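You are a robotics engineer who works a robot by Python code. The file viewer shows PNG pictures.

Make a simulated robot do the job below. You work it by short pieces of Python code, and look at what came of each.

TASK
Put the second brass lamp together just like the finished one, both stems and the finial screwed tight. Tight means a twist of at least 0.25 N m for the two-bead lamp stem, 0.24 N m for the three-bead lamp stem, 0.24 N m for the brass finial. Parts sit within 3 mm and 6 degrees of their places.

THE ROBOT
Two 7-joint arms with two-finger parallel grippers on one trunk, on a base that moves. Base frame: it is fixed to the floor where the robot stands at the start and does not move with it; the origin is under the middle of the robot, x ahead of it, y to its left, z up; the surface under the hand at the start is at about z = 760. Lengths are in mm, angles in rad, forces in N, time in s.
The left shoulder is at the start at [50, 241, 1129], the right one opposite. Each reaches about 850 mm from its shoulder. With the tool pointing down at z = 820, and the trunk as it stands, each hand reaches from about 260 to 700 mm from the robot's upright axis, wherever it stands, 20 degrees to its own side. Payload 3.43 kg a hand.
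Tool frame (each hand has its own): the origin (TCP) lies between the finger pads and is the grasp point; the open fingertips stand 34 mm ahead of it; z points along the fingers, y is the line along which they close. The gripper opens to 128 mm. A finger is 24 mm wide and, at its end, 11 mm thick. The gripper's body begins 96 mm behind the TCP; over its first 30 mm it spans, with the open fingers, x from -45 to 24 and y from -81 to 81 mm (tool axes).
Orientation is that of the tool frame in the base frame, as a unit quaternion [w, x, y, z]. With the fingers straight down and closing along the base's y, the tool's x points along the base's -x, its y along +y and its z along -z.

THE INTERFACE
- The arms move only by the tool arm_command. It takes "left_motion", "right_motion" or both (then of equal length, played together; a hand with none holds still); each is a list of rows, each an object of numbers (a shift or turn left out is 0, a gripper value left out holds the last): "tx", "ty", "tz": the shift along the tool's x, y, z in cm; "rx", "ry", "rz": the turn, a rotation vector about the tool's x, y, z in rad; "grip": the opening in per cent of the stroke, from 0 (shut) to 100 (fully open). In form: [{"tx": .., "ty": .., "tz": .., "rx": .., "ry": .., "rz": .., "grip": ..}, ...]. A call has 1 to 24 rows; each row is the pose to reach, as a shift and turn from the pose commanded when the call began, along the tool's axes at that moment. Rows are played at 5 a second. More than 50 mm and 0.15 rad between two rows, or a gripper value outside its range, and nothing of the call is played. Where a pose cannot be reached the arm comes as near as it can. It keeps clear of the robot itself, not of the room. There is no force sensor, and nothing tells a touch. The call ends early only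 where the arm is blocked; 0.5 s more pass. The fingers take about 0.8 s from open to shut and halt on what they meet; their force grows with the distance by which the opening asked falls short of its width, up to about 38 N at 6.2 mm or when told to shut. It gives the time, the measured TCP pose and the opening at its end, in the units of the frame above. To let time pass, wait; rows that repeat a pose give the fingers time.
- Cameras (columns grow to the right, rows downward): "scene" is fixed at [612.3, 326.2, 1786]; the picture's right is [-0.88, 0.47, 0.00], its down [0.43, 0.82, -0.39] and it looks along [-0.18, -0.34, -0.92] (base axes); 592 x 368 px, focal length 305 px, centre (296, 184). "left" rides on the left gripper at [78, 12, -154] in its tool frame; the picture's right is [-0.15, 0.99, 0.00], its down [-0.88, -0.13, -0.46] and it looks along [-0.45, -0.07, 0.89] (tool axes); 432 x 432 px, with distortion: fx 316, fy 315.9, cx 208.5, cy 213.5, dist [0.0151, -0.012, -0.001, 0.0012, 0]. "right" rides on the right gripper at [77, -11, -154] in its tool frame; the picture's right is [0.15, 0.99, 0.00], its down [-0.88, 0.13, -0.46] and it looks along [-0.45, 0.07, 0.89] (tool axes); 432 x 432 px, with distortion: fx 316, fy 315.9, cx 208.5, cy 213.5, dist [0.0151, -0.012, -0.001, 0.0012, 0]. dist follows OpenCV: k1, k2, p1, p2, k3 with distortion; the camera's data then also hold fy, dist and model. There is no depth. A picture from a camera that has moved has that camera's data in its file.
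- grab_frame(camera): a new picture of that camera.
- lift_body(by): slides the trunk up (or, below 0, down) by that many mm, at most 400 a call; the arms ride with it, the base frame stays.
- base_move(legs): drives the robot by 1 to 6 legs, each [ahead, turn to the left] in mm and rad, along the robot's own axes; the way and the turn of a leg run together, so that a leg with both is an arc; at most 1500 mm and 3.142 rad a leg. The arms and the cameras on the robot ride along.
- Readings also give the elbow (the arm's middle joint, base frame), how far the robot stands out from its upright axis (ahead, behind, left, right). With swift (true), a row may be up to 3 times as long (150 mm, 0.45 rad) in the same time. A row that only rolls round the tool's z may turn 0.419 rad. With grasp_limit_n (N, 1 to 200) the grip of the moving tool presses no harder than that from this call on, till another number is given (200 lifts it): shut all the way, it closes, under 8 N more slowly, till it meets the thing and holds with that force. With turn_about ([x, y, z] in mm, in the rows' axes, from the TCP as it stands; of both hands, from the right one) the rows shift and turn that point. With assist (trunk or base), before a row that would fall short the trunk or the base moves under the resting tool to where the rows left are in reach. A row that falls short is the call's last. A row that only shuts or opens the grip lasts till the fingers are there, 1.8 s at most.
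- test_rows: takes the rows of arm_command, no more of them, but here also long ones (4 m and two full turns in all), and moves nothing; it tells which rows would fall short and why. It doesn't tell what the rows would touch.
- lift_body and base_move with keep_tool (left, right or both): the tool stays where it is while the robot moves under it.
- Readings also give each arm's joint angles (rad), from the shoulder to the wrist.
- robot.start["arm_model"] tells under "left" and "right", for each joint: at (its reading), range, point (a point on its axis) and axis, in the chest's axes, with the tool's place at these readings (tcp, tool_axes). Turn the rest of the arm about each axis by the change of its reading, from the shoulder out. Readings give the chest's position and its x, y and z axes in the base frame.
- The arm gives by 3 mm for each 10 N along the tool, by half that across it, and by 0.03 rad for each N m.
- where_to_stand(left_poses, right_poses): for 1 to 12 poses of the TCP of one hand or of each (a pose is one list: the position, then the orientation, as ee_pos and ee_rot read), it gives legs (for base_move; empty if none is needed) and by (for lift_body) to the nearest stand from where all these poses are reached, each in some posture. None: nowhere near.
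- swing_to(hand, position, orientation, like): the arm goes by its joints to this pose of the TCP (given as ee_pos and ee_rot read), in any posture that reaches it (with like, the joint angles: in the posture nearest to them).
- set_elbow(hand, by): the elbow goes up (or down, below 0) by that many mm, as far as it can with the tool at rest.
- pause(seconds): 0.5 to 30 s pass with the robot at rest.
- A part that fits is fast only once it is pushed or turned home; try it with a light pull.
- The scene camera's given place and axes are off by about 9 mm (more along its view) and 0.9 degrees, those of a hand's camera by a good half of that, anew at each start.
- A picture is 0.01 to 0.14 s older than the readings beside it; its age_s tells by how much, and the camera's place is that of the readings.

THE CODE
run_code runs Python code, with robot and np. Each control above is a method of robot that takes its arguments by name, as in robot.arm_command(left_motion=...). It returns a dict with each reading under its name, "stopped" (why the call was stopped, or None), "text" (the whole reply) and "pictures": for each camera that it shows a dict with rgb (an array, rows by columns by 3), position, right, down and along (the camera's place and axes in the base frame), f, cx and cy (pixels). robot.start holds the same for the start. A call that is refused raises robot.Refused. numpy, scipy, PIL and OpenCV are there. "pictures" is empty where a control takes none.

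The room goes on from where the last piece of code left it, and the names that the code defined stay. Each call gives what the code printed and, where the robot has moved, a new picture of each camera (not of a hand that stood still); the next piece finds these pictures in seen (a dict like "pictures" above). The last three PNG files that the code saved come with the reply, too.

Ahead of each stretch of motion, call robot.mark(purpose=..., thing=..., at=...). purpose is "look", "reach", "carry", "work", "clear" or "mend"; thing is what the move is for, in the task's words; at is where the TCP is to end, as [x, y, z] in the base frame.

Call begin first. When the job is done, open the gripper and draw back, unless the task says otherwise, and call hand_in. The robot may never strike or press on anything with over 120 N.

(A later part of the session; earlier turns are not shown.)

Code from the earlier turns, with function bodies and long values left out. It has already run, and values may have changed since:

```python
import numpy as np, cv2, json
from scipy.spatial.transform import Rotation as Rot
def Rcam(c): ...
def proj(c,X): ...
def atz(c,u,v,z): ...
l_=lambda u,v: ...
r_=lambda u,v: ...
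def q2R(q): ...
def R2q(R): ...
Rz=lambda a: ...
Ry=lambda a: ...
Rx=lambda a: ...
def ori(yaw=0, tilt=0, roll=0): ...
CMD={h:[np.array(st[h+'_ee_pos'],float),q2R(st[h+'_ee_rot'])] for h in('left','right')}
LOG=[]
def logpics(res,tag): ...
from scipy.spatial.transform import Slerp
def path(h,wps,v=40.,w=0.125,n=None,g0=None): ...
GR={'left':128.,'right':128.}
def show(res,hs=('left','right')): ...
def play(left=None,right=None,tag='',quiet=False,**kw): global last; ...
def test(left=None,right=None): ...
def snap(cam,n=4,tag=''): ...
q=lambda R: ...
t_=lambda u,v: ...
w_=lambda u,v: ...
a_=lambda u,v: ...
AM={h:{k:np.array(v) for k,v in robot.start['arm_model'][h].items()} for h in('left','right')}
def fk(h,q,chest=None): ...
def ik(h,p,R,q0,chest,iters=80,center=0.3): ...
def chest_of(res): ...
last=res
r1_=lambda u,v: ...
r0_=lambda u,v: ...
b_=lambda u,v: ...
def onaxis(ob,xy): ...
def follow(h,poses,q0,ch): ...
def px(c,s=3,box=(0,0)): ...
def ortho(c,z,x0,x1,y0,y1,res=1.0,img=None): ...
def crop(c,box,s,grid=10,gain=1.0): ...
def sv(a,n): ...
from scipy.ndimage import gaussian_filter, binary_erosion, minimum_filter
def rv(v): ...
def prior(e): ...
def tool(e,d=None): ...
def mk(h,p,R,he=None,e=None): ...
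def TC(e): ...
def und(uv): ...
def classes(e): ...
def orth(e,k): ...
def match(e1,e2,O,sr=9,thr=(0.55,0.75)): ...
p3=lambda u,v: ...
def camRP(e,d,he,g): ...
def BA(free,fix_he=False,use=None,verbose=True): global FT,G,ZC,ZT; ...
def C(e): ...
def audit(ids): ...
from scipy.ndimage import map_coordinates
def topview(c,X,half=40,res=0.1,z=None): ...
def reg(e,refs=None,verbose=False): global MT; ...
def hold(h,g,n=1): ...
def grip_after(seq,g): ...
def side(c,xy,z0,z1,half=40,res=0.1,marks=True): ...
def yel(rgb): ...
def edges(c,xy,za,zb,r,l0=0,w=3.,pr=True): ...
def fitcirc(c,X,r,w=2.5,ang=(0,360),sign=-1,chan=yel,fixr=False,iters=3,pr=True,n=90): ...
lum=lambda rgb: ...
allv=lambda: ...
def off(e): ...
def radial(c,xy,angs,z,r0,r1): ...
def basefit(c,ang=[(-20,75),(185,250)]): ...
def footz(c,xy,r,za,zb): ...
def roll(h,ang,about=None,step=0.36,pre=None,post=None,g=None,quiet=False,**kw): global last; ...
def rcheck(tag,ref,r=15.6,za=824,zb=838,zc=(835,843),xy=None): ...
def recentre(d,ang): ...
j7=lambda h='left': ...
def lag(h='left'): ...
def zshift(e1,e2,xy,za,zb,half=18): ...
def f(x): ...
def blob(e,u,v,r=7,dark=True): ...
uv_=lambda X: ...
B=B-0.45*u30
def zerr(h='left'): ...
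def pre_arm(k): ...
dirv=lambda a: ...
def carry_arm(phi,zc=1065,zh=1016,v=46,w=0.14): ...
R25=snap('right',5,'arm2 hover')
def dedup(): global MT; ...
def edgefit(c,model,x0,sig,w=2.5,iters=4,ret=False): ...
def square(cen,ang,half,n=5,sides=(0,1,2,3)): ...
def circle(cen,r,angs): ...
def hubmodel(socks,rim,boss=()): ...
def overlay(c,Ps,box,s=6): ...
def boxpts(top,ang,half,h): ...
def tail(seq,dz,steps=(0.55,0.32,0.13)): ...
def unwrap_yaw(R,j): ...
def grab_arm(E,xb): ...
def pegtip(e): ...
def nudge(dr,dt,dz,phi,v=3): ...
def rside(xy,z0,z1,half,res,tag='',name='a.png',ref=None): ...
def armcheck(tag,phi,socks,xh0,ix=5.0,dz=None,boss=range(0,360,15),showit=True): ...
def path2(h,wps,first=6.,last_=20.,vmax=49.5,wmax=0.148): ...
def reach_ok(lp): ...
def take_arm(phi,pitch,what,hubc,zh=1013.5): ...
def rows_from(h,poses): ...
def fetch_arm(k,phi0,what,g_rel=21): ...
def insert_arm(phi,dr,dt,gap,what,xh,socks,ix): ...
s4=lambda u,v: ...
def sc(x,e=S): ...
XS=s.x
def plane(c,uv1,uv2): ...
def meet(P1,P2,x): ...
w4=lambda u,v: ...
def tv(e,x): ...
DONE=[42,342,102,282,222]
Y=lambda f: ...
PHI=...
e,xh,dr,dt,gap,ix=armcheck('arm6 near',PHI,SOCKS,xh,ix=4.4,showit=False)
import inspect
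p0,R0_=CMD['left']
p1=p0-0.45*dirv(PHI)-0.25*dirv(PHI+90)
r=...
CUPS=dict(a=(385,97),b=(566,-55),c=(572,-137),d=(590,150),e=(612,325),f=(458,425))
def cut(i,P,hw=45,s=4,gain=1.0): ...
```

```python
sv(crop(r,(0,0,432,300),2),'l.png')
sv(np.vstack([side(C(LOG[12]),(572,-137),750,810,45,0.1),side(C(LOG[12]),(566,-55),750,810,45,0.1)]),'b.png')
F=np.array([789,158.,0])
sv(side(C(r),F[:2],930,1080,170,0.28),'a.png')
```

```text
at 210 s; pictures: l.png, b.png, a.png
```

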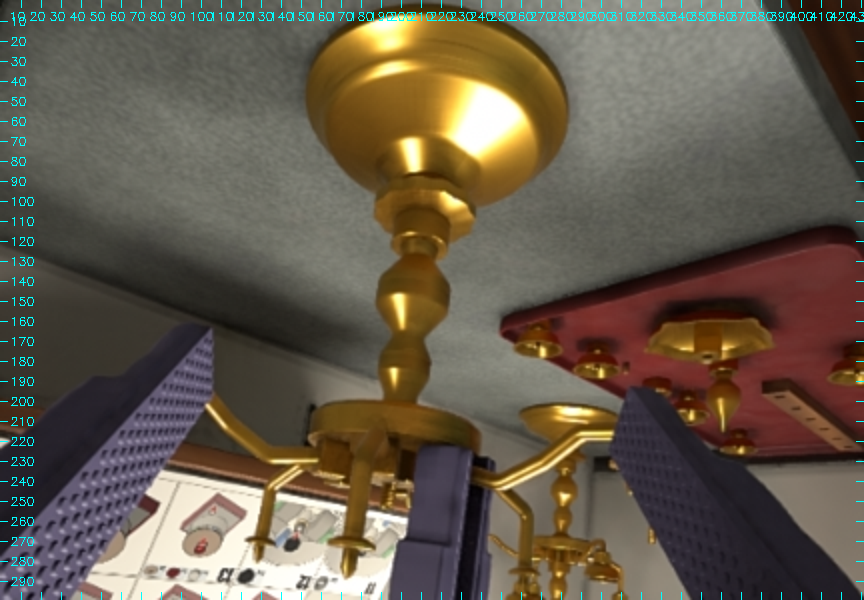

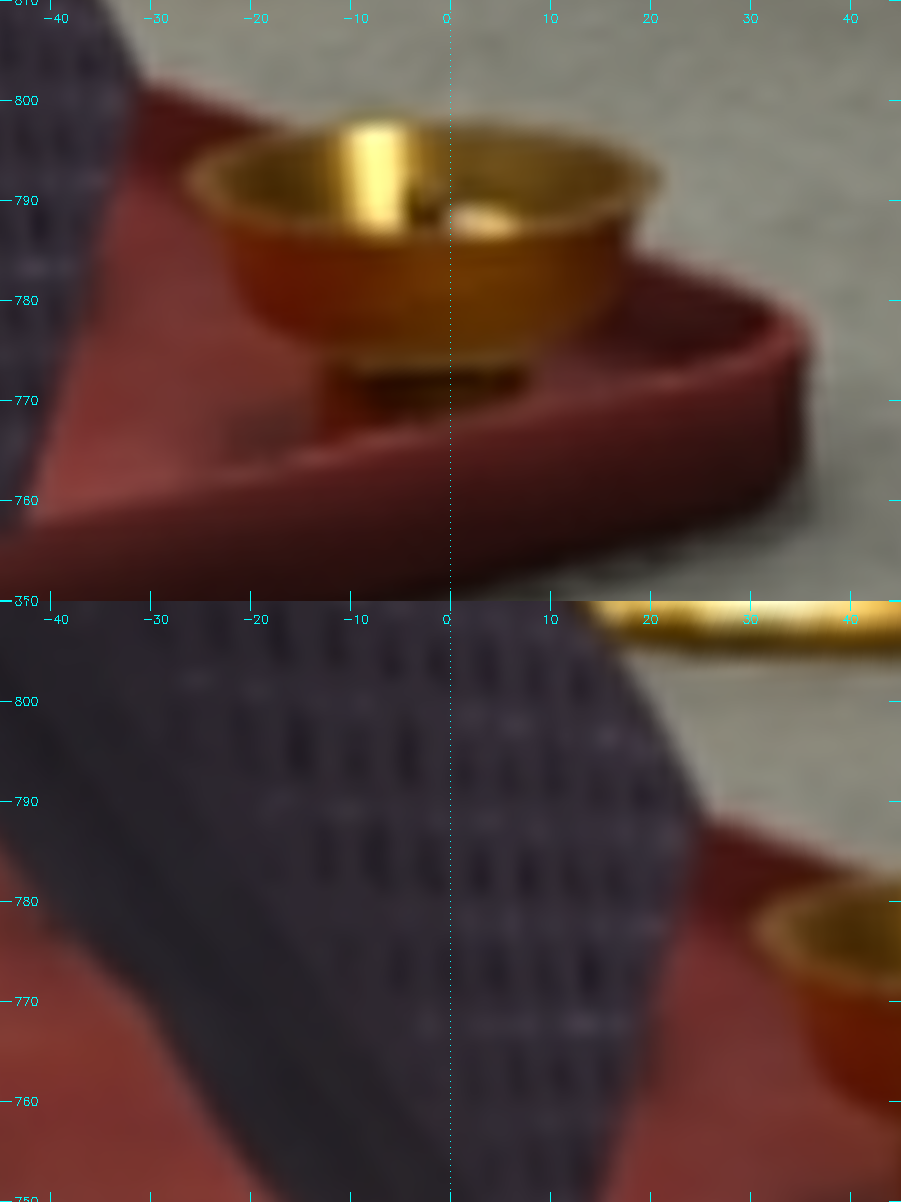

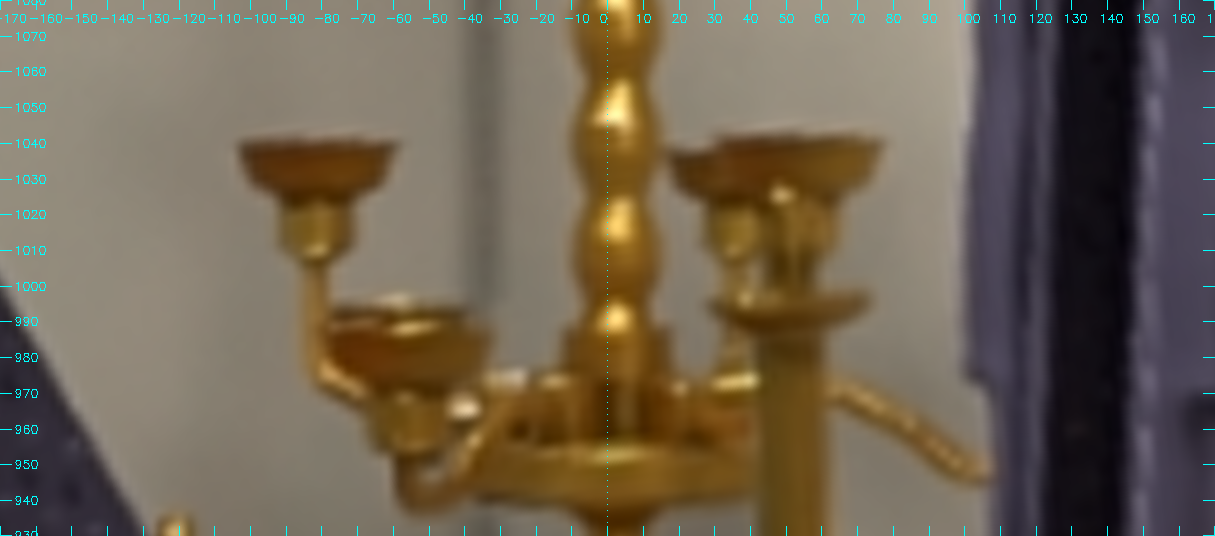

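```python
def ring(cen,r,angs=range(0,360,10)): 
    a,b=circle(cen,r,angs); return np.array(a),np.array(b)
def rimfit(c,X,r=24.,sig=(4,4,0.01,0.5),angs=range(0,360,10),w=4,inner=None):
    def m(x):
        P,T=ring(x[:3],x[3],angs)
        if inner: 
            P2,T2=ring(x[:3],x[3]-inner,angs); P=np.r_[P,P2]; T=np.r_[T,T2]
        return P,T
    x,mad,n1,n2=edgefit(c,m,[X[0],X[1],X[2],r],sig,w=w); return x,mad,n1,n2,m(x)[0]
ims=[]
for k,i,X in (('f',102,(458,425)),('f',94,(458,425)),('f',11,(458,425)),('a',68,(385,97)),('a',48,(385,97)),('a',2,(385,97)),('b',9,(566,-55)),('c',21,(572,-137))):
    c=C(LOG[i]); X=np.array([*X,792.5])
    try: X2,rr=fitcirc(c,X,24,w=7,sign=-1,iters=4)
    except Exception as ex: print(ex); X2,rr=X,24
    u,v=proj(c,X2[None])[0]; u=int(np.clip(u,50,382)); v=int(np.clip(v,50,382)); a=overlay(c,[(ring(X2,rr)[0],(0,255,255))],(u-50,v-50,u+50,v+50),3); cv2.putText(a,k+str(i),(40,290),0,0.6,(0,255,0),2); ims.append(a)
sv(np.vstack([np.hstack(ims[:4]),np.hstack(ims[4:])]),'a.png')
```

```text
circle (465.49, 428.79, 792.5) r 22.86  n 90/90 mad 0.37
  circle (465.13, 426.30, 792.5) r 24.83  n 90/90 mad 0.05
  circle (464.52, 426.12, 792.5) r 26.05  n 90/90 mad 0.40
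  circle (386.65, 93.23, 792.5) r 20.26  n 90/90 mad 0.05
  circle (383.97, 97.05, 792.5) r 23.26  n 90/90 mad 0.48
  circle (385.01, 92.16, 792.5) r 19.04  n 90/90 mad 0.10
  circle (564.75, -54.91, 792.5) r 19.25  n 90/90 mad 0.09
  circle (575.66, -134.63, 792.5) r 21.09  n 88/90 mad 0.77
at 210 s; pictures: a.png
```

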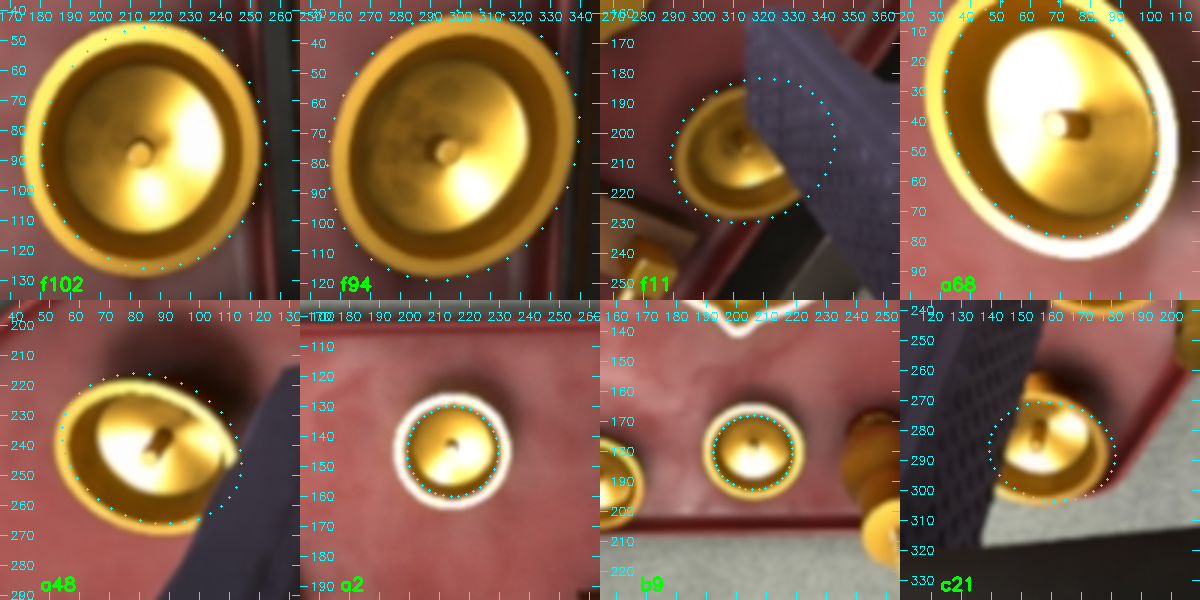

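```python
def rim2(c,X,ro=24.,ri=20.,sig=(4,4,0.01,0.6,0.6),angs=range(0,360,10),w=3.5,iters=5):
    def m(x):
        P,T=ring(x[:3],x[3],angs); P2,T2=ring(x[:3],x[4],angs); return np.r_[P,P2],np.r_[T,T2]
    x,mad,n1,n2=edgefit(c,m,[X[0],X[1],X[2],ro,ri],sig,w=w,iters=iters); return x,mad,n1,n2,m(x)[0]
for i in (68,94,102): reg(LOG[i])
ims=[]; res={}
for k,i,X in (('f',102,(464.5,427)),('f',94,(464.5,426.3)),('f',78,(464.5,426.3)),('a',68,(386.6,93.2)),('a',48,(385,93)),('a',2,(385,92.2)),('b',9,(564.7,-54.9)),('c',21,(573,-137))):
    c=C(LOG[i]); X=np.array([*X,792.5])
    x,mad,n1,n2,P=rim2(c,X); print(k,i,np.round(x,2),round(mad,2),n1,n2); res[(k,i)]=x
    u,v=proj(c,x[None,:3])[0]; u=int(np.clip(u,50,382)); v=int(np.clip(v,50,382)); a=overlay(c,[(P,(0,255,255))],(u-50,v-50,u+50,v+50),3); cv2.putText(a,k+str(i),(40,290),0,0.6,(0,255,0),2); ims.append(a)
sv(np.vstack([np.hstack(ims[:4]),np.hstack(ims[4:])]),'a.png')
for k in 'af':
    L=[(C(LOG[i]),x) for (kk,i),x in res.items() if kk==k]
    A_=np.zeros((3,3)); b_=np.zeros(3)
    for c,x in L:
        d=x[:3]-c['position']; d/=np.linalg.norm(d); M=np.eye(3)-np.outer(d,d); A_+=M; b_+=M@c['position']
    print(k,np.linalg.solve(A_,b_))
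```

```text
reg 68 [(57, 1, 19), (2, 1, 7)]
68 left vs ee [-1.2 -0.3  0.1] [ 1.8  1.2 -0.5] vs cam [-0.5  0.6  1.3] [-1.7 -0.5 -1.1] vs cmd [ 0.3 -0.   0.2] [-0.3 -0.7  0.6]
reg 94 [(78, 1, 16), (11, 1, 6)]
94 left vs ee [-0.2  0.2 -1.1] [0.5 1.3 1.3] vs cam [-0.1 -0.5 -0. ] [ 0.2 -0.9 -0.6] vs cmd [ 0.2 -0.1 -1.6] [0.6 3.3 0.4]
reg 102 [(94, 1, 16), (78, 1, 6)]
102 left vs ee [-0.2 -0.9 -0.9] [ 0.7 -0.  -0.4] vs cam [0.1 0.8 0.1] [-0.3  0.2  0.1] vs cmd [-0.4 -0.7 -2.1] [ 1.   4.  -5.3]
f 102 [465.1 426.1 792.5  24.   20.6] 0.08 72 72
f 94 [464.9 426.  792.5  23.9  20.6] 0.02 72 72
f 78 [465.  425.8 792.5  23.9  20.7] 0.09 48 72
a 68 [385.9  93.1 792.5  24.2  20.7] 0.1 62 72
a 48 [384.9  93.7 792.5  24.1  20.5] 0.1 63 72
a 2 [385.1  92.  792.5  20.2  20.2] 0.1 72 72
b 9 [561.8 -54.  792.5  22.5  22.4] 0.28 64 72
c 21 [ 572.3 -134.2  792.5   21.9   21.8] 0.35 56 72
a [385.5  92.  790.2]
f [465.1 426.1 791.8]
at 210 s; pictures: a.png
```

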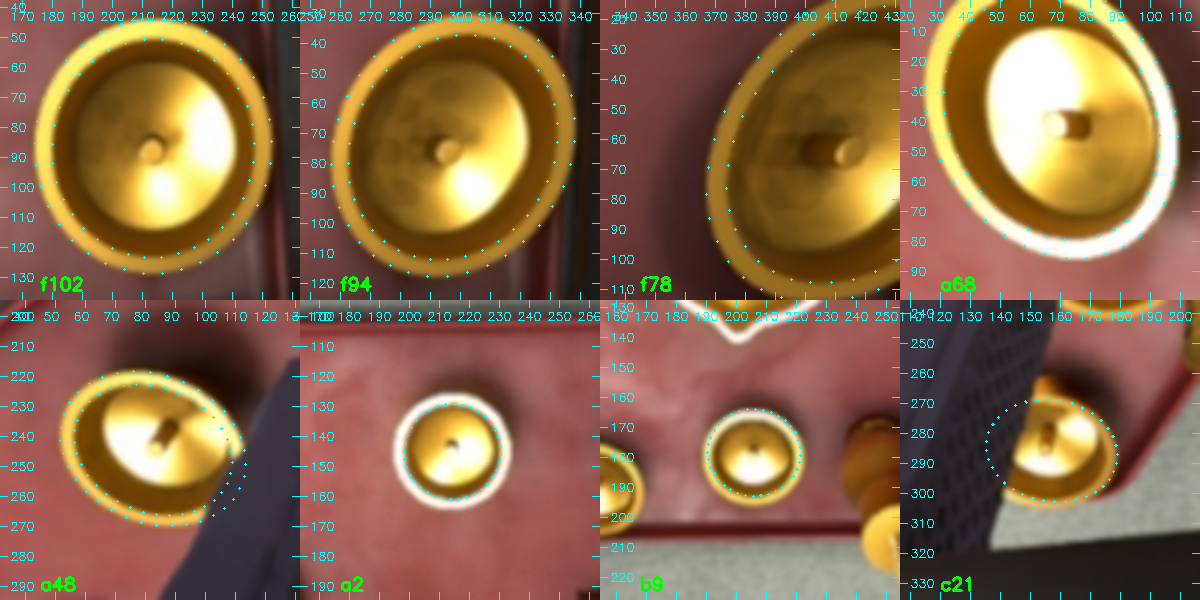

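```python
H=np.array([419.5,-377.1,0])
PIN={}
for a in (42,102,162,222,282,342):
    lg=a in(42,162,282); PIN[a]=H+(120 if lg else 85)*dirv(a-2.6)+[0,0,960.7 if lg else 1010.]
def discfit(c,X,sig=(3,3,0.01,0.4),w=3.5):
    def m(x): return ring(x[:3],x[3],range(0,360,15))
    x,mad,n1,n2=edgefit(c,m,[X[0],X[1],X[2],8.8],sig,w=w,iters=5); return x,mad,n1,n2,m(x)[0]
ims=[]
for a in PIN:
    row=[]
    for i in (112,110,104,100,96,92,88,84):
        c=C(LOG[i]); u,v=proj(c,PIN[a][None])[0]
        if not(12<u<420 and 12<v<290) or len(row)>=5: continue
        if a==162 and i<104: continue
        x,mad,n1,n2,P=discfit(c,PIN[a]); print(a,i,np.round(x,1),round(mad,2),n1,n2)
        u=int(np.clip(u,28,404)); v=int(np.clip(v,28,404)); im=overlay(c,[(P,(0,255,255)),(x[None,:3]+[0,0,13],(255,0,255))],(u-28,v-28,u+28,v+28),3); cv2.putText(im,'%d/%d'%(a,i),(40,160),0,0.5,(0,255,0),1); row.append(im)
    while len(row)<5: row.append(np.zeros((168,168,3),np.uint8))
    ims.append(np.hstack(row))
sv(np.vstack(ims),'a.png')
```

```text
42 84 [ 511.7 -299.9  960.7    8.8] 0.19 24 24
102 112 [ 405.4 -292.2 1010.     8.9] 0.1 22 24
102 110 [ 405.7 -292.2 1010.     9. ] 0.11 24 24
102 104 [ 405.8 -292.6 1010.     9. ] 0.11 24 24
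102 96 [ 404.9 -294.3 1010.     8.8] 0.09 24 24
162 112 [ 305.1 -332.8  960.7    9.5] 0.02 13 24
162 110 [ 304.2 -340.   960.7    9. ] 0.42 8 24
162 104 [ 307.6 -337.9  960.7    8.6] 0.15 5 24
222 112 [ 353.2 -431.  1010.     8.8] 0.11 22 24
222 110 [ 353.8 -431.4 1010.     8.8] 0.31 21 24
222 104 [ 354.  -432.2 1010.     8.7] 0.22 22 24
222 96 [ 352.2 -431.1 1010.     9. ] 0.24 11 24
222 92 [ 353.8 -431.1 1010.     8.8] nan 0 24
282 100 [ 439.6 -497.1  960.7    8.7] 0.11 23 24
282 96 [ 440.4 -497.8  960.7    8.9] 0.1 22 24
282 92 [ 441.6 -500.1  960.7    9.4] 0.11 18 24
282 88 [ 436.3 -495.8  960.7    6.6] 0.47 14 24
342 100 [ 499.2 -408.1 1010.     8.1] 0.34 13 24
342 96 [ 500.4 -408.9 1010.     8.9] 0.31 19 24
342 92 [ 501.3 -407.6 1010.     8.4] 0.21 24 24
342 88 [ 501.  -407.  1010.     8.4] 0.16 24 24
at 210 s; pictures: a.png
```

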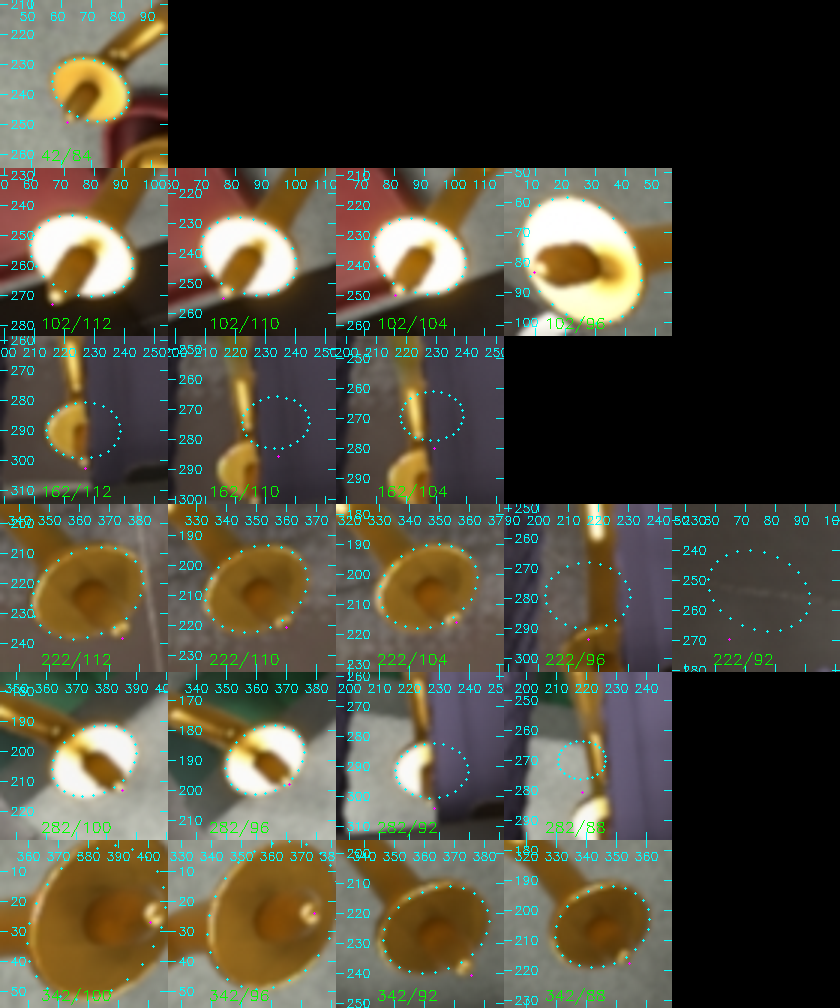

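```python
def tri_pts(L):
    A_=np.zeros((3,3)); b_=np.zeros(3)
    for c,x in L:
        d=x[:3]-c['position']; d/=np.linalg.norm(d); M=np.eye(3)-np.outer(d,d); A_+=M; b_+=M@c['position']
    X=np.linalg.solve(A_,b_); 
    rs=[np.linalg.norm(np.cross((x[:3]-c['position'])/np.linalg.norm(x[:3]-c['position']),X-c['position'])) for c,x in L]
    return X,np.round(rs,2)
for a in (42,102,222,282,342):
    L=[]
    for i in range(60,113):
        x_=LOG[i]
        if x_['cam']!='left' or 'd' not in x_ or 'pre' in x_['tag']: continue
        if i<{42:68,342:76,102:86,282:94,222:102}[a]: continue
        c=C(x_); u,v=proj(c,PIN[a][None])[0]
        if not(15<u<417 and 15<v<290) or (150<u<280 and v>170): continue
        x,mad,n1,n2,P=discfit(c,PIN[a]-[0,0,1])
        if n1>=19 and mad<0.25: L.append((c,x)); print(a,i,np.round(x,1),round(mad,2),n1)
    if len(L)>1: print('  ==>',a,*tri_pts(L))
```

```text
42 70 [ 511.3 -298.8  959.7    8.8] 0.09 21
42 72 [ 511.5 -299.1  959.7    8.8] 0.1 21
42 74 [ 512.4 -299.4  959.7    8.8] 0.15 23
42 80 [ 511.1 -299.2  959.7    8.8] 0.12 23
42 82 [ 511.4 -298.9  959.7    8.8] 0.22 24
42 84 [ 512.2 -299.2  959.7    8.8] 0.2 24
  ==> 42 [ 511.5 -299.2  960.1] [0.5 0.1 0.7 0.4 0.2 0.6]
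102 96 [ 404.5 -293.9 1009.     8.9] 0.09 24
102 98 [ 404.1 -293.5 1009.     8.9] 0.09 23
102 104 [ 405.4 -291.9 1009.     9. ] 0.11 24
102 106 [ 404.9 -291.5 1009.     9.1] 0.1 23
102 108 [ 405.3 -291.2 1009.     9. ] 0.1 23
102 110 [ 405.3 -291.4 1009.     9. ] 0.11 24
102 112 [ 405.  -291.4 1009.     9. ] 0.09 22
  ==> 102 [ 407.5 -296.5 1015.7] [0.4 0.7 0.3 0.1 0.5 0.3 0.4]
222 104 [ 353.3 -432.4 1009.     8.8] 0.24 22
222 106 [ 352.4 -431.6 1009.     9.1] 0.19 24
222 108 [ 352.8 -431.3 1009.     9.1] 0.21 22
222 112 [ 352.4 -431.2 1009.     8.9] 0.14 22
  ==> 222 [ 355.1 -431.1 1012.2] [0.9 0.3 0.3 0.5]
282 96 [ 440.2 -498.5  959.7    8.9] 0.1 22
282 98 [ 439.9 -498.3  959.7    8.9] 0.08 22
282 100 [ 439.4 -497.9  959.7    8.8] 0.11 23
  ==> 282 [ 439.3 -501.2  955.4] [0.5 0.  0.5]
342 80 [ 500.4 -406.9 1009.     9. ] 0.11 24
342 82 [ 500.8 -406.6 1009.     9. ] 0.11 23
342 88 [ 501.5 -407.5 1009.     8.5] 0.13 24
342 90 [ 502.  -407.8 1009.     8.5] 0.2 24
342 92 [ 501.9 -408.2 1009.     8.5] 0.25 23
  ==> 342 [ 500.5 -406.9 1010.5] [0.8 0.5 0.3 0.6 0.5]
at 210 s; pictures: none, as the robot has not moved
```

```python
S2=snap('scene',6,'s'); cs=sc(XS,S2)
ch=chest_of(last); p,Rt,pts,axs=fk('left',last['left_joint angles'],ch)
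print(np.round(pts),p,last['left_elbow'],last['chest position'])
print('in tool',np.round((pts-p)@Rt))
nC=np.array([0.989,-0.147,0])
for uv in [(166,2),(190,85),(215,168),(240,250),(274,362)]:
    print(uv,[round(float(atz(cs,uv[0],uv[1],z)@nC)) for z in (990,1200,1300,1400,1500)],np.round(atz(cs,uv[0],uv[1],1400)))
sv(overlay(cs,[(pts,(0,255,255)),(np.array([[679,111,992.]]),(255,0,255))],(150,0,450,368),3),'a.png')
```

```text
[[ 127.  -51. 1188.]
 [ 161.    4. 1188.]
 [ 252.  -14. 1193.]
 [ 461.  -75. 1205.]
 [ 452. -173. 1213.]
 [ 393. -367. 1229.]
 [ 391. -367. 1174.]] [ 385.  -365.2  993.5] [459.5, -76.2, 1204.6] [-8.5, -175.0, 1188.4]
in tool [[-359. -204. -183.]
 [-346. -267. -183.]
 [-255. -282. -191.]
 [ -38. -297. -211.]
 [ -12. -203. -220.]
 [   0.   -0. -236.]
 [   0.   -0. -181.]]
(166, 2) [682, 651, 636, 621, 606] [ 592. -242. 1400.]
(190, 85) [676, 647, 632, 618, 604] [ 619.  -42. 1400.]
(215, 168) [669, 641, 628, 615, 602] [ 639.  113. 1400.]
(240, 250) [663, 637, 624, 612, 599] [ 654.  234. 1400.]
(274, 362) [656, 632, 620, 609, 597] [ 670.  365. 1400.]
at 210 s; pictures: a.png
```

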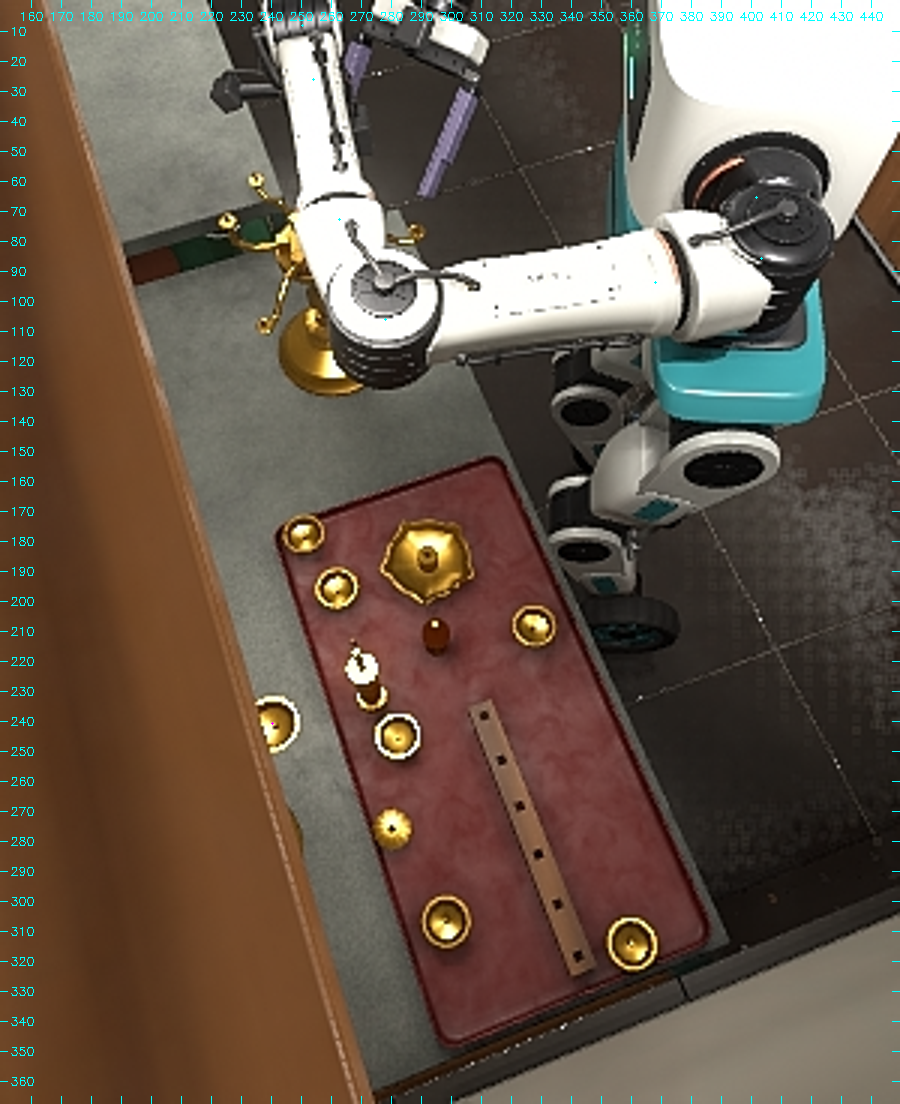

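```python
CUP={}
for k,X in dict(a=(385.5,92.5),b=(564.7,-54.9),c=(573,-135),d=(590,150),e=(612,325),f=(465.1,426.1)).items():
    def m(x): return ring([x[0],x[1],792.],x[2],range(0,360,15))
    ch_=yel(cs['rgb'])
    best=None
    # match the bright rim ring
    g=gaussian_filter(lum(cs['rgb']),0.3)
    def score(x):
        uv=proj(cs,ring([x[0],x[1],792.],22.3,range(0,360,10))[0]); uo=proj(cs,ring([x[0],x[1],792.],28.5,range(0,360,10))[0])
        return -(np.sqrt(map_coordinates(g,[uv[:,1],uv[:,0]],order=1)).mean()-np.sqrt(map_coordinates(g,[uo[:,1],uo[:,0]],order=1)).mean())
    gr=[(score((X[0]+i,X[1]+j)),X[0]+i,X[1]+j) for i in np.arange(-9,9.1,.5) for j in np.arange(-9,9.1,.5)]
    s_,x_,y_=min(gr); CUP[k]=np.array([x_,y_,792.]); print(k,X,x_,y_)
for k,i in (('d',68),('d',57),('d',9),('d',2),('e',76),('e',94),('e',102),('e',11),('c',9),('b',9),('b',21)):
    c=C(LOG[i]); u,v=proj(c,CUP[k][None])[0]
    if not (10<u<422 and 10<v<300): continue
    x,mad,n1,n2,P=rim2(c,CUP[k],24,20.6,sig=(3,3,.01,.02,.02),w=1.8); print(k,i,np.round(x,1),round(mad,2),n1)
```

```text
a (385.5, 92.5) 385.5 92.5
b (564.7, -54.9) 564.7 -54.4
c (573, -135) 570.0 -135.0
d (590, 150) 587.5 143.0
e (612, 325) 620.0 322.0
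f (465.1, 426.1) 465.1 426.6
d 68 [588.9 142.6 792.   24.   20.6] 0.39 27
d 57 [589.8 143.1 792.   24.   20.6] 0.3 15
d 9 [587.2 143.6 792.   24.   20.6] 0.28 18
d 2 [588.3 145.2 792.   24.   20.6] 0.26 18
e 76 [618.5 322.9 792.   24.   20.6] 0.1 27
e 11 [618.8 321.7 792.   24.   20.6] 0.11 71
c 9 [ 570.1 -135.5  792.    24.    20.6] 0.2 71
b 9 [564.6 -54.9 792.   24.   20.6] 0.3 72
b 21 [564.6 -55.  792.   24.   20.6] 0.15 38
at 210 s; pictures: none, as the robot has not moved
```

```python
CUP=dict(a=(385.5,92.5),b=(564.6,-54.9),c=(570.1,-135.4),d=(587.6,143.3),e=(619,322),f=(465.1,426.2)); CUP={k:np.array([*v,791.8]) for k,v in CUP.items()}
PIN={42:(511.5,-299.2,960.1),102:(405.5,-293,1010.),162:(306.5,-333.5,960.),222:(353.6,-431.2,1010.),282:(439.8,-498,960.),342:(500.7,-407,1010.)}; PIN={k:np.array(v) for k,v in PIN.items()}
OBS={'stem3':(584.8,75.3,15.5,764,895),'stud3':(584.8,75.3,5,895,953),'finial':(490.5,52.3,15.5,764,842),'dish':(452.9,-40.9,60,764,798),'collar':(626,214,20,764,778),
     'Flong203':(679,111,25,940,993),'Fshort143':(721,209,25,975,1041),'Flong83':(804,277,25,940,993),'Fshort263':(779,74,25,975,1041),'Fdish':(789,158,60,1105,1155),'Fcore':(789,158,45,760,1232),'Fbase':(789,158,85,760,800),
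     'hub':(419.5,-377.1,45,760,975),'stud':(419.5,-377.1,5,975,988)}
for k,v in CUP.items(): OBS['cup'+k]=(v[0],v[1],24,764,793)
for k,v in PIN.items(): OBS['pin%d'%k]=(v[0],v[1],9,v[2]-25,v[2]+13)
def grip_pts(op,held=None):
    P=[]
    for s in(-1,1):
        for z in np.arange(33.4,-97,-10):
            th=11+(33.4-z)*0.09; 
            for x in(-12,0,12):
                P+=[(x,s*op/2,z),(x,s*(op/2+min(th,19)),z)]
    hw=max(65,op/2+19)
    for z in(-96,-110,-126,-150,-175,-200):
        xa,xb=(-45,24) if z>=-126 else (-50,50)
        for x in np.linspace(xa,xb,6): P+=[(x,hw,z),(x,-hw,z)]
        for y in np.linspace(-hw,hw,9): P+=[(xa,y,z),(xb,y,z)]
    sph=np.array([(a,b,c_) for a in(-1,0,1) for b in(-1,0,1) for c_ in(-1,0,1) if (a,b,c_)!=(0,0,0)],float); sph/=np.linalg.norm(sph,axis=1)[:,None]
    P+=list(np.array([82,12,-163])+27*sph)+list(np.array([0,0,-236])+58*sph)
    return np.array(P,float)
nW=np.array([0.1191,0.9929,0]); dW=nW@[470,493,0]
def clear(seq,op0,skip=(),held=None,lim=30,righthand=True):
    """smallest gaps along a path; held=(tool point, radius, up, down) for an upright load"""
    out={}; op=op0
    fine=[]; pp,RR=seq[0][0],seq[0][1]
    for p,R,g in seq:
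        op=op if g is None else g
        for t in(0.33,0.67,1): fine.append((pp+(p-pp)*t,R,op))
        pp=p
    RP=None
    if righthand: RP=CMD['right'][0]+(grip_pts(GR['right'])*[1,-1,1])@CMD['right'][1].T
    for i,(p,R,op) in enumerate(fine):
        W=p+grip_pts(op)@R.T
        if held:
            c0=p+R@held[0]; W=np.r_[W,[c0+r_*dirv(a)+[0,0,z] for a in range(0,360,30) for r_,z in held[1]]]
        def put(k,d):
            if k not in out or d<out[k][0]: out[k]=(round(float(d)),i//3)
        for k,(x,y,r_,z0,z1) in OBS.items():
            if k in skip: continue
            dr=np.maximum(np.hypot(W[:,0]-x,W[:,1]-y)-r_,0); dz=np.maximum(np.maximum(z0-W[:,2],W[:,2]-z1),0); put(k,np.hypot(dr,dz).min())
        put('wall',(dW-W@nW-20*(W[:,2]<815)).min())
        hi=W[W[:,2]>1250]
        if len(hi): put('cabinet',np.hypot(np.maximum(600-hi@nC,0),np.maximum(1300-hi[:,2],0)).min())
        if RP is not None and np.linalg.norm(p-CMD['right'][0])<330: put('right',np.linalg.norm(W[:,None]-RP[None],axis=2).min())
    print('  rows',len(seq),'gaps',{k:v for k,v in out.items() if v[0]<lim})
GZ=24.; CUPH=(np.array([0,0,GZ]),[(24,0),(18,-11),(11,-28)])
YAWP=dict(c=-75,b=-50,a=-20,d=-62,e=20,f=60); YAWL={282:-60,342:-60,222:-60,162:-95,42:-60,102:-45}; TILT=15
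for k,a in zip('cbadef',(282,342,222,162,42,102)):
    R=ori(YAWP[k],TILT); p=CUP[k]-GZ*R[:,2]; print(k,np.round(p)); clear([(p,R,64),(p+[0,0,40],R,64)],64,skip=('cup'+k,))
    q,e1,e2,mg,_=ik('left',p,R,last['left_joint angles'],ch); print('   ',np.round(q,2),round(e1,1),round(mg,2))
    R=ori(YAWL[a],TILT); p=PIN[a]+[0,0,28]-GZ*R[:,2]; print(a,np.round(p)); clear([(p,R,64),(p+[0,0,40],R,64)],64,skip=('pin%d'%a,))
    q,e1,e2,mg,_=ik('left',p,R,last['left_joint angles'],ch); print('   ',np.round(q,2),round(e1,1),round(mg,2))
print(AM['left']['range'])
```

```text
c [ 568. -129.  815.]
  rows 2 gaps {}
    [ 0.9  1.2 -1.2  1.7  1.4 -1.1 -0.2] 0.0 0.78
282 [ 437. -493. 1011.]
  rows 2 gaps {}
    [ 1.7  0.1 -1.6  1.3  1.5 -1.4  0.7] 0.0 0.53
b [561. -50. 815.]
  rows 2 gaps {'dish': (15, 0), 'cupc': (27, 0)}
    [ 0.8  1.4 -1.2  1.9  1.3 -1.   0.2] 0.0 0.62
342 [ 498. -402. 1061.]
  rows 2 gaps {'cabinet': (0, 1)}
    [ 1.8  0.4 -1.6  1.5  1.6 -1.5  0.6] 0.0 0.54
a [380.  95. 815.]
  rows 2 gaps {}
    [-1.1  2.5 -0.8  2.5 -0.8 -0.8 -3. ] 11.1 0.02
222 [ 350. -426. 1061.]
  rows 2 gaps {}
    [ 1.9  0.3 -1.6  1.8  1.7 -1.4  1. ] 0.0 0.58
d [585. 149. 815.]
  rows 2 gaps {'stem3': (29, 0), 'collar': (23, 0)}
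    [ 0.8  1.7 -1.4  1.5  1.9 -0.8 -0.9] 0.0 0.87
162 [ 307. -327. 1011.]
  rows 2 gaps {}
    [ 1.7  0.6 -1.6  2.2  1.6 -1.4  0.5] 0.0 0.32
e [613. 320. 815.]
  rows 2 gaps {}
    [ 1.4  1.7 -1.9  1.2  1.8 -0.8 -3. ] 1.8 0.63
42 [ 508. -294. 1011.]
  rows 2 gaps {}
    [ 1.7  0.8 -1.5  1.8  1.5 -1.4  0.6] 0.0 0.58
f [462. 421. 815.]
  rows 2 gaps {'wall': (17, 0)}
    [ 1.2  2.1 -1.9  1.5  1.6 -0.7 -3. ] 1.1 0.5
102 [ 401. -289. 1061.]
  rows 2 gaps {}
    [ 1.9  0.7 -1.6  2.1  1.7 -1.5  1.2] 0.0 0.39
[[-1.2  3. ]
 [-0.4  2.6]
 [-2.6  2.6]
 [ 0.   2.5]
 [-2.9  2.9]
 [-2.   2. ]
 [-3.   3. ]]
at 210 s; pictures: none, as the robot has not moved
```

```python
src=inspect.getsource(clear).replace("put('cabinet',np.hypot(np.maximum(600-hi@nC,0),np.maximum(1300-hi[:,2],0)).min())","put('cabinet',(620-0.115*(hi[:,2]-1300)-hi@nC).min())"); exec(src)
p0,R0_=CMD['left']; Rg=ori(-85,TILT); pg=CUP['c']-GZ*Rg[:,2]
def mixR(Ra,Rb,t): return Slerp([0,1],Rot.from_matrix([Ra,Rb]))(t).as_matrix()
up_=[(p0,R0_,21),(p0+[0,0,5],R0_,21),(p0+[0,0,24],R0_,21),(p0+[0,0,58],R0_,21)]
save=[CMD['left'][0].copy(),CMD['left'][1].copy()],GR['left']
CMD['left']=[p0+[0,0,58],R0_]; GR['left']=21
fly=path2('left',[(p0+[25,25,88],mixR(R0_,Rg,0.12),30),(np.array([520,-215,1020.]),mixR(R0_,Rg,0.6),64),(pg+[0,0,75],mixR(R0_,Rg,0.97),64),(pg+[0,0,40],Rg,64),(pg,Rg,64)],first=25)
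CMD['left'],GR['left']=save
lp=up_+fly
clear(lp[3:],21,skip=('cupc',)); print(len(lp),reach_ok(lp))
for x in lp: print(np.round(x[0]),x[2])
```

```text
rows 20 gaps {'pin102': (19, 5), 'cabinet': (16, 11)}
23 True
[ 387. -364.  991.] 21
[ 387. -364.  996.] 21
[ 387. -364. 1015.] 21
[ 387. -364. 1049.] 21
[ 394. -357. 1062.] 23.767823502917185
[ 400. -351. 1071.] 25.871369365134242
[ 415. -336. 1079.] 30.963322519612642
[ 430. -320. 1077.] 35.825907305487384
[ 447. -302. 1071.] 40.68849209136213
[ 464. -284. 1064.] 45.55107687723683
[ 480. -265. 1054.] 50.41366166311158
[ 496. -247. 1042.] 55.276246448986335
[ 510. -229. 1030.] 60.13883123486113
[ 522. -211. 1017.] 64.0
[ 535. -192. 1001.] 64.0
[ 547. -171.  981.] 64.0
[ 558. -151.  957.] 64.0
[ 566. -136.  928.] 64.0
[ 569. -129.  896.] 64.0
[ 570. -129.  852.] 64.0
[ 570. -129.  828.] 64.0
[ 570. -129.  818.] 64.0
[ 570. -129.  815.] 64.0
at 210 s; pictures: scene
```

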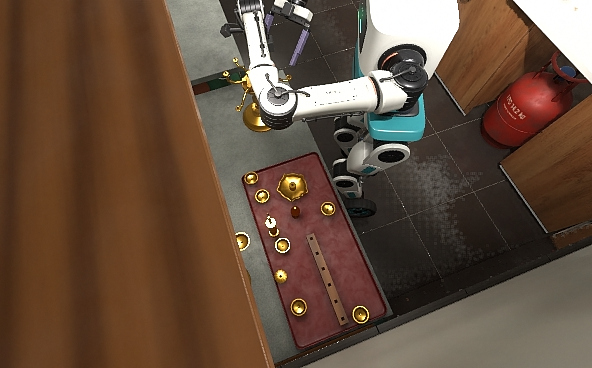

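```python
robot.mark(purpose='clear',thing='long lamp arm',at=(p0+[0,0,58]).tolist())
play(left=up_)
robot.mark(purpose='reach',thing='lamp cup',at=pg.tolist())
play(left=fly)
def cupfit(e,X,world=False,show_=True,name='l.png',w=3.0,ro=24.,angs=None):
    c=C(e) if world else TC(e)
    return c
e=snap('left',4,'cup c pre'); c=C(e); pT,RT=tool(e)
x,mad,n1,n2,P=rim2(c,CUP['c'],24,20.6,sig=(3,3,.5,.02,.02),w=2.2); print(np.round(x,1),mad,n1,n2,'in tool',np.round((x[:3]-pT)@RT,1))
sv(overlay(c,[(P,(0,255,255))],(120,110,300,290),5),'l.png')
```

```text
left [ 386.3 -363.3 1047.5] err [-0.4  1.1 -1.7] rot(mrad) [-3.5 -3.2  1.7] open 20.9 q [1.7, 0.35, -1.43, 1.63, 1.74, -1.74, -1.64]
left [ 568.7 -128.6  814.1] err [-0.9  0.6 -0.9] rot(mrad) [-3.8  1.5  1. ] open 63.8 q [1.28, 1.18, -1.66, 1.7, 1.53, -0.99, -0.44]
[ 569.3 -133.8  792.4   24.    20.6] 0.10505854875572002 72 72 in tool [ 0.1  0.3 21.6]
at 217 s; pictures: scene, left, l.png
```

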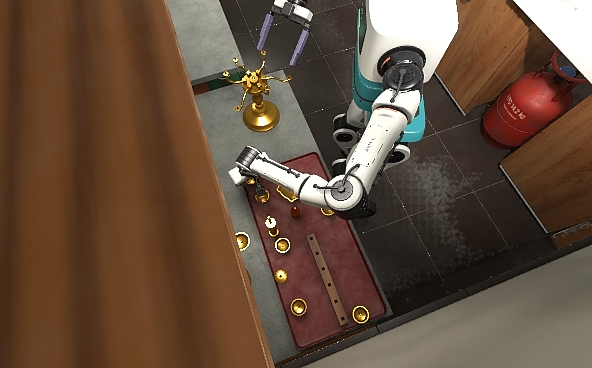

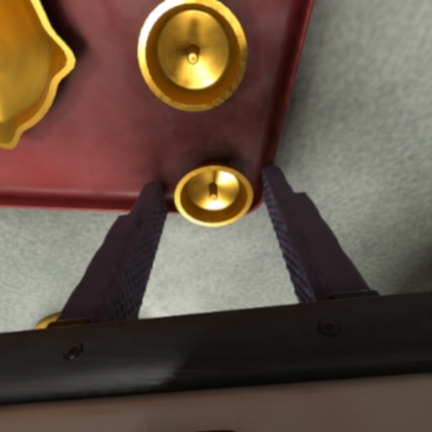

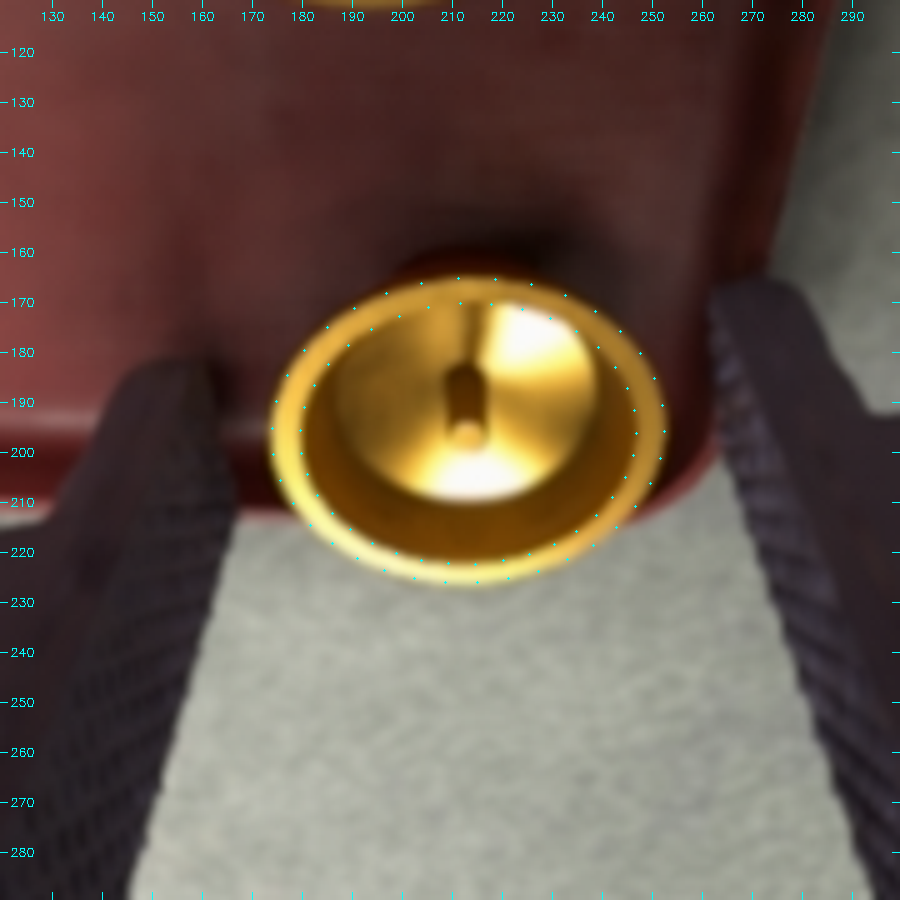

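```python
def cup_in_hand(e,x0=(0,0,22.),show_=False):
    """rim centre (tool), tilt of the cup about the tool's y against upright"""
    ct=TC(e); Rt=e['rot']; upv=Rt.T@[0,0,1.]; 
    def frame(t,s):
        n=rv(np.radians([s,t,0]))@upv; ey=np.array([0,1.,0]); ey=ey-n*(ey@n); ey/=np.linalg.norm(ey); return np.cross(ey,n),ey,n
    th=np.radians([a for a in range(0,360,8) if not(62<a<118 or 242<a<298) or e['open']>55 or (80<a<100 and False)])
    def m(x):
        ex,ey,n=frame(x[3],x[4]); U=np.cos(th)[:,None]*ex+np.sin(th)[:,None]*ey; T=-np.sin(th)[:,None]*ex+np.cos(th)[:,None]*ey
        return np.r_[x[:3]+24*U,x[:3]+20.6*U],np.r_[T,T]
    x,mad,n1,n2=edgefit(ct,m,[*x0,0,0],[3,1,0.7,6,1],w=2.2,iters=6)
    n=frame(x[3],x[4])[2]; foot=x[:3]-28*n
    print(' cup in hand',np.round(x,2).tolist(),round(mad,2),n1,n2,'foot',np.round(foot,1))
    return x,foot,m(x)[0],n
def carry_plan(k,a,yaw,via,hover=16.,gz=22.):
    p0,R0_=CMD['left']; Rl=ori(yaw,TILT); ph=PIN[a]+[0,0,28+13+hover]-gz*Rl[:,2]
    wps=[(p0+[0,0,40],R0_,None)]+[(np.array(v[:3],float),mixR(R0_,Rl,v[3]),None) for v in via]+[(ph+[0,0,22],Rl,None),(ph,Rl,None)]
    lp=path2('left',wps); clear(lp[2:],48,skip=('cup'+k,'pin%d'%a),held=CUPH); print(' reach',reach_ok(lp)); return lp,ph
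lp,ph=carry_plan('c',282,-60,[(548,-180,1000,0.3),(505,-290,1092,0.7),(455,-440,1096,1.0)])
for x in lp: print(np.round(x[0]),end='')
```

```text
rows 14 gaps {'pin342': (23, 8), 'cabinet': (10, 4)}
 reach True
[ 570. -129.  821.][ 570. -129.  840.][ 568. -133.  889.][ 562. -147.  935.][ 553. -168.  979.][ 543. -193. 1020.][ 530. -224. 1055.][ 516. -262. 1083.][ 499. -306. 1093.][ 484. -353. 1095.][ 468. -400. 1096.][ 453. -446. 1095.][ 439. -487. 1073.][ 437. -493. 1051.][ 437. -493. 1042.][ 437. -493. 1038.]
at 217 s; pictures: scene
```

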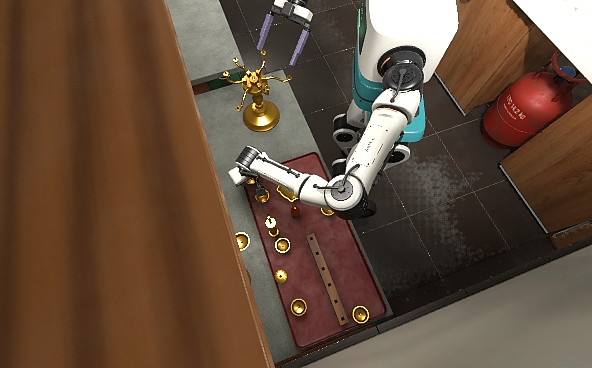

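```python
lp,ph=carry_plan('c',282,-60,[(535,-180,1000,0.4),(492,-290,1092,0.8),(452,-440,1096,1.0)])
play(left=hold('left',42.5))
e=snap('left',3,'cup c held'); xc,foot,P,n=cup_in_hand(e)
if 44<last['left_opening']<49:
    robot.mark(purpose='carry',thing='lamp cup',at=ph.tolist())
    play(left=lp); del OBS['cupc']
    e=snap('left',5,'cup c hover'); c=reg(e); xc,foot,P,n=cup_in_hand(e); pT,RT=tool(e)
    x,mad,n1,n2,Pd=discfit(c,PIN[282]); print('disc',np.round(x,1),mad,n1)
    sv(overlay(c,[(pT+P@RT.T,(0,255,255)),(Pd,(0,255,0)),(x[None,:3]+[0,0,13],(255,0,255))],(150,100,280,240),7),'l.png')
    print('foot world',pT+RT@foot)
    r=rside(PIN[282],940,1050,50,0.11)
```

```text
rows 14 gaps {'pin342': (26, 8), 'cabinet': (26, 4)}
 reach True
left [ 568.6 -128.5  814.2] err [-1.   0.7 -0.8] rot(mrad) [-3.8  1.5  1. ] open 45.3 q [1.28, 1.18, -1.66, 1.7, 1.53, -0.99, -0.44]
 cup in hand [-0.12, -0.07, 21.84, -0.09, 0.0] 0.1 60 62 foot [ 7.2 -0.  48.9]
left [ 437.1 -493.7 1036.3] err [ 0.1 -0.6 -2. ] rot(mrad) [-2.7  1.5 -3.2] open 45.3 q [1.73, 0.12, -1.53, 1.28, 1.54, -1.46, 0.67]
reg 118 [(60, 0, 30), (62, 0, 30), (63, 0, 30), (65, 0, 30)]
118 left vs ee [ 0.1  0.8 -0.4] [-0.7 -1.1  1.6] vs cam [1.  0.7 0.6] [-1.7  0.5 -0.8] vs cmd [ 0.3  0.1 -2.3] [-3.4  0.4 -1.6]
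 cup in hand [-0.53, -0.1, 22.53, -0.02, 0.0] 0.11 60 62 foot [ 6.8 -0.  49.6]
disc [ 440.2 -497.2  960.     9.1] 0.15190650885679274 22
foot world [ 440.3 -498.6  986.3]
at 221 s; pictures: scene, left, l.png, a.png
```

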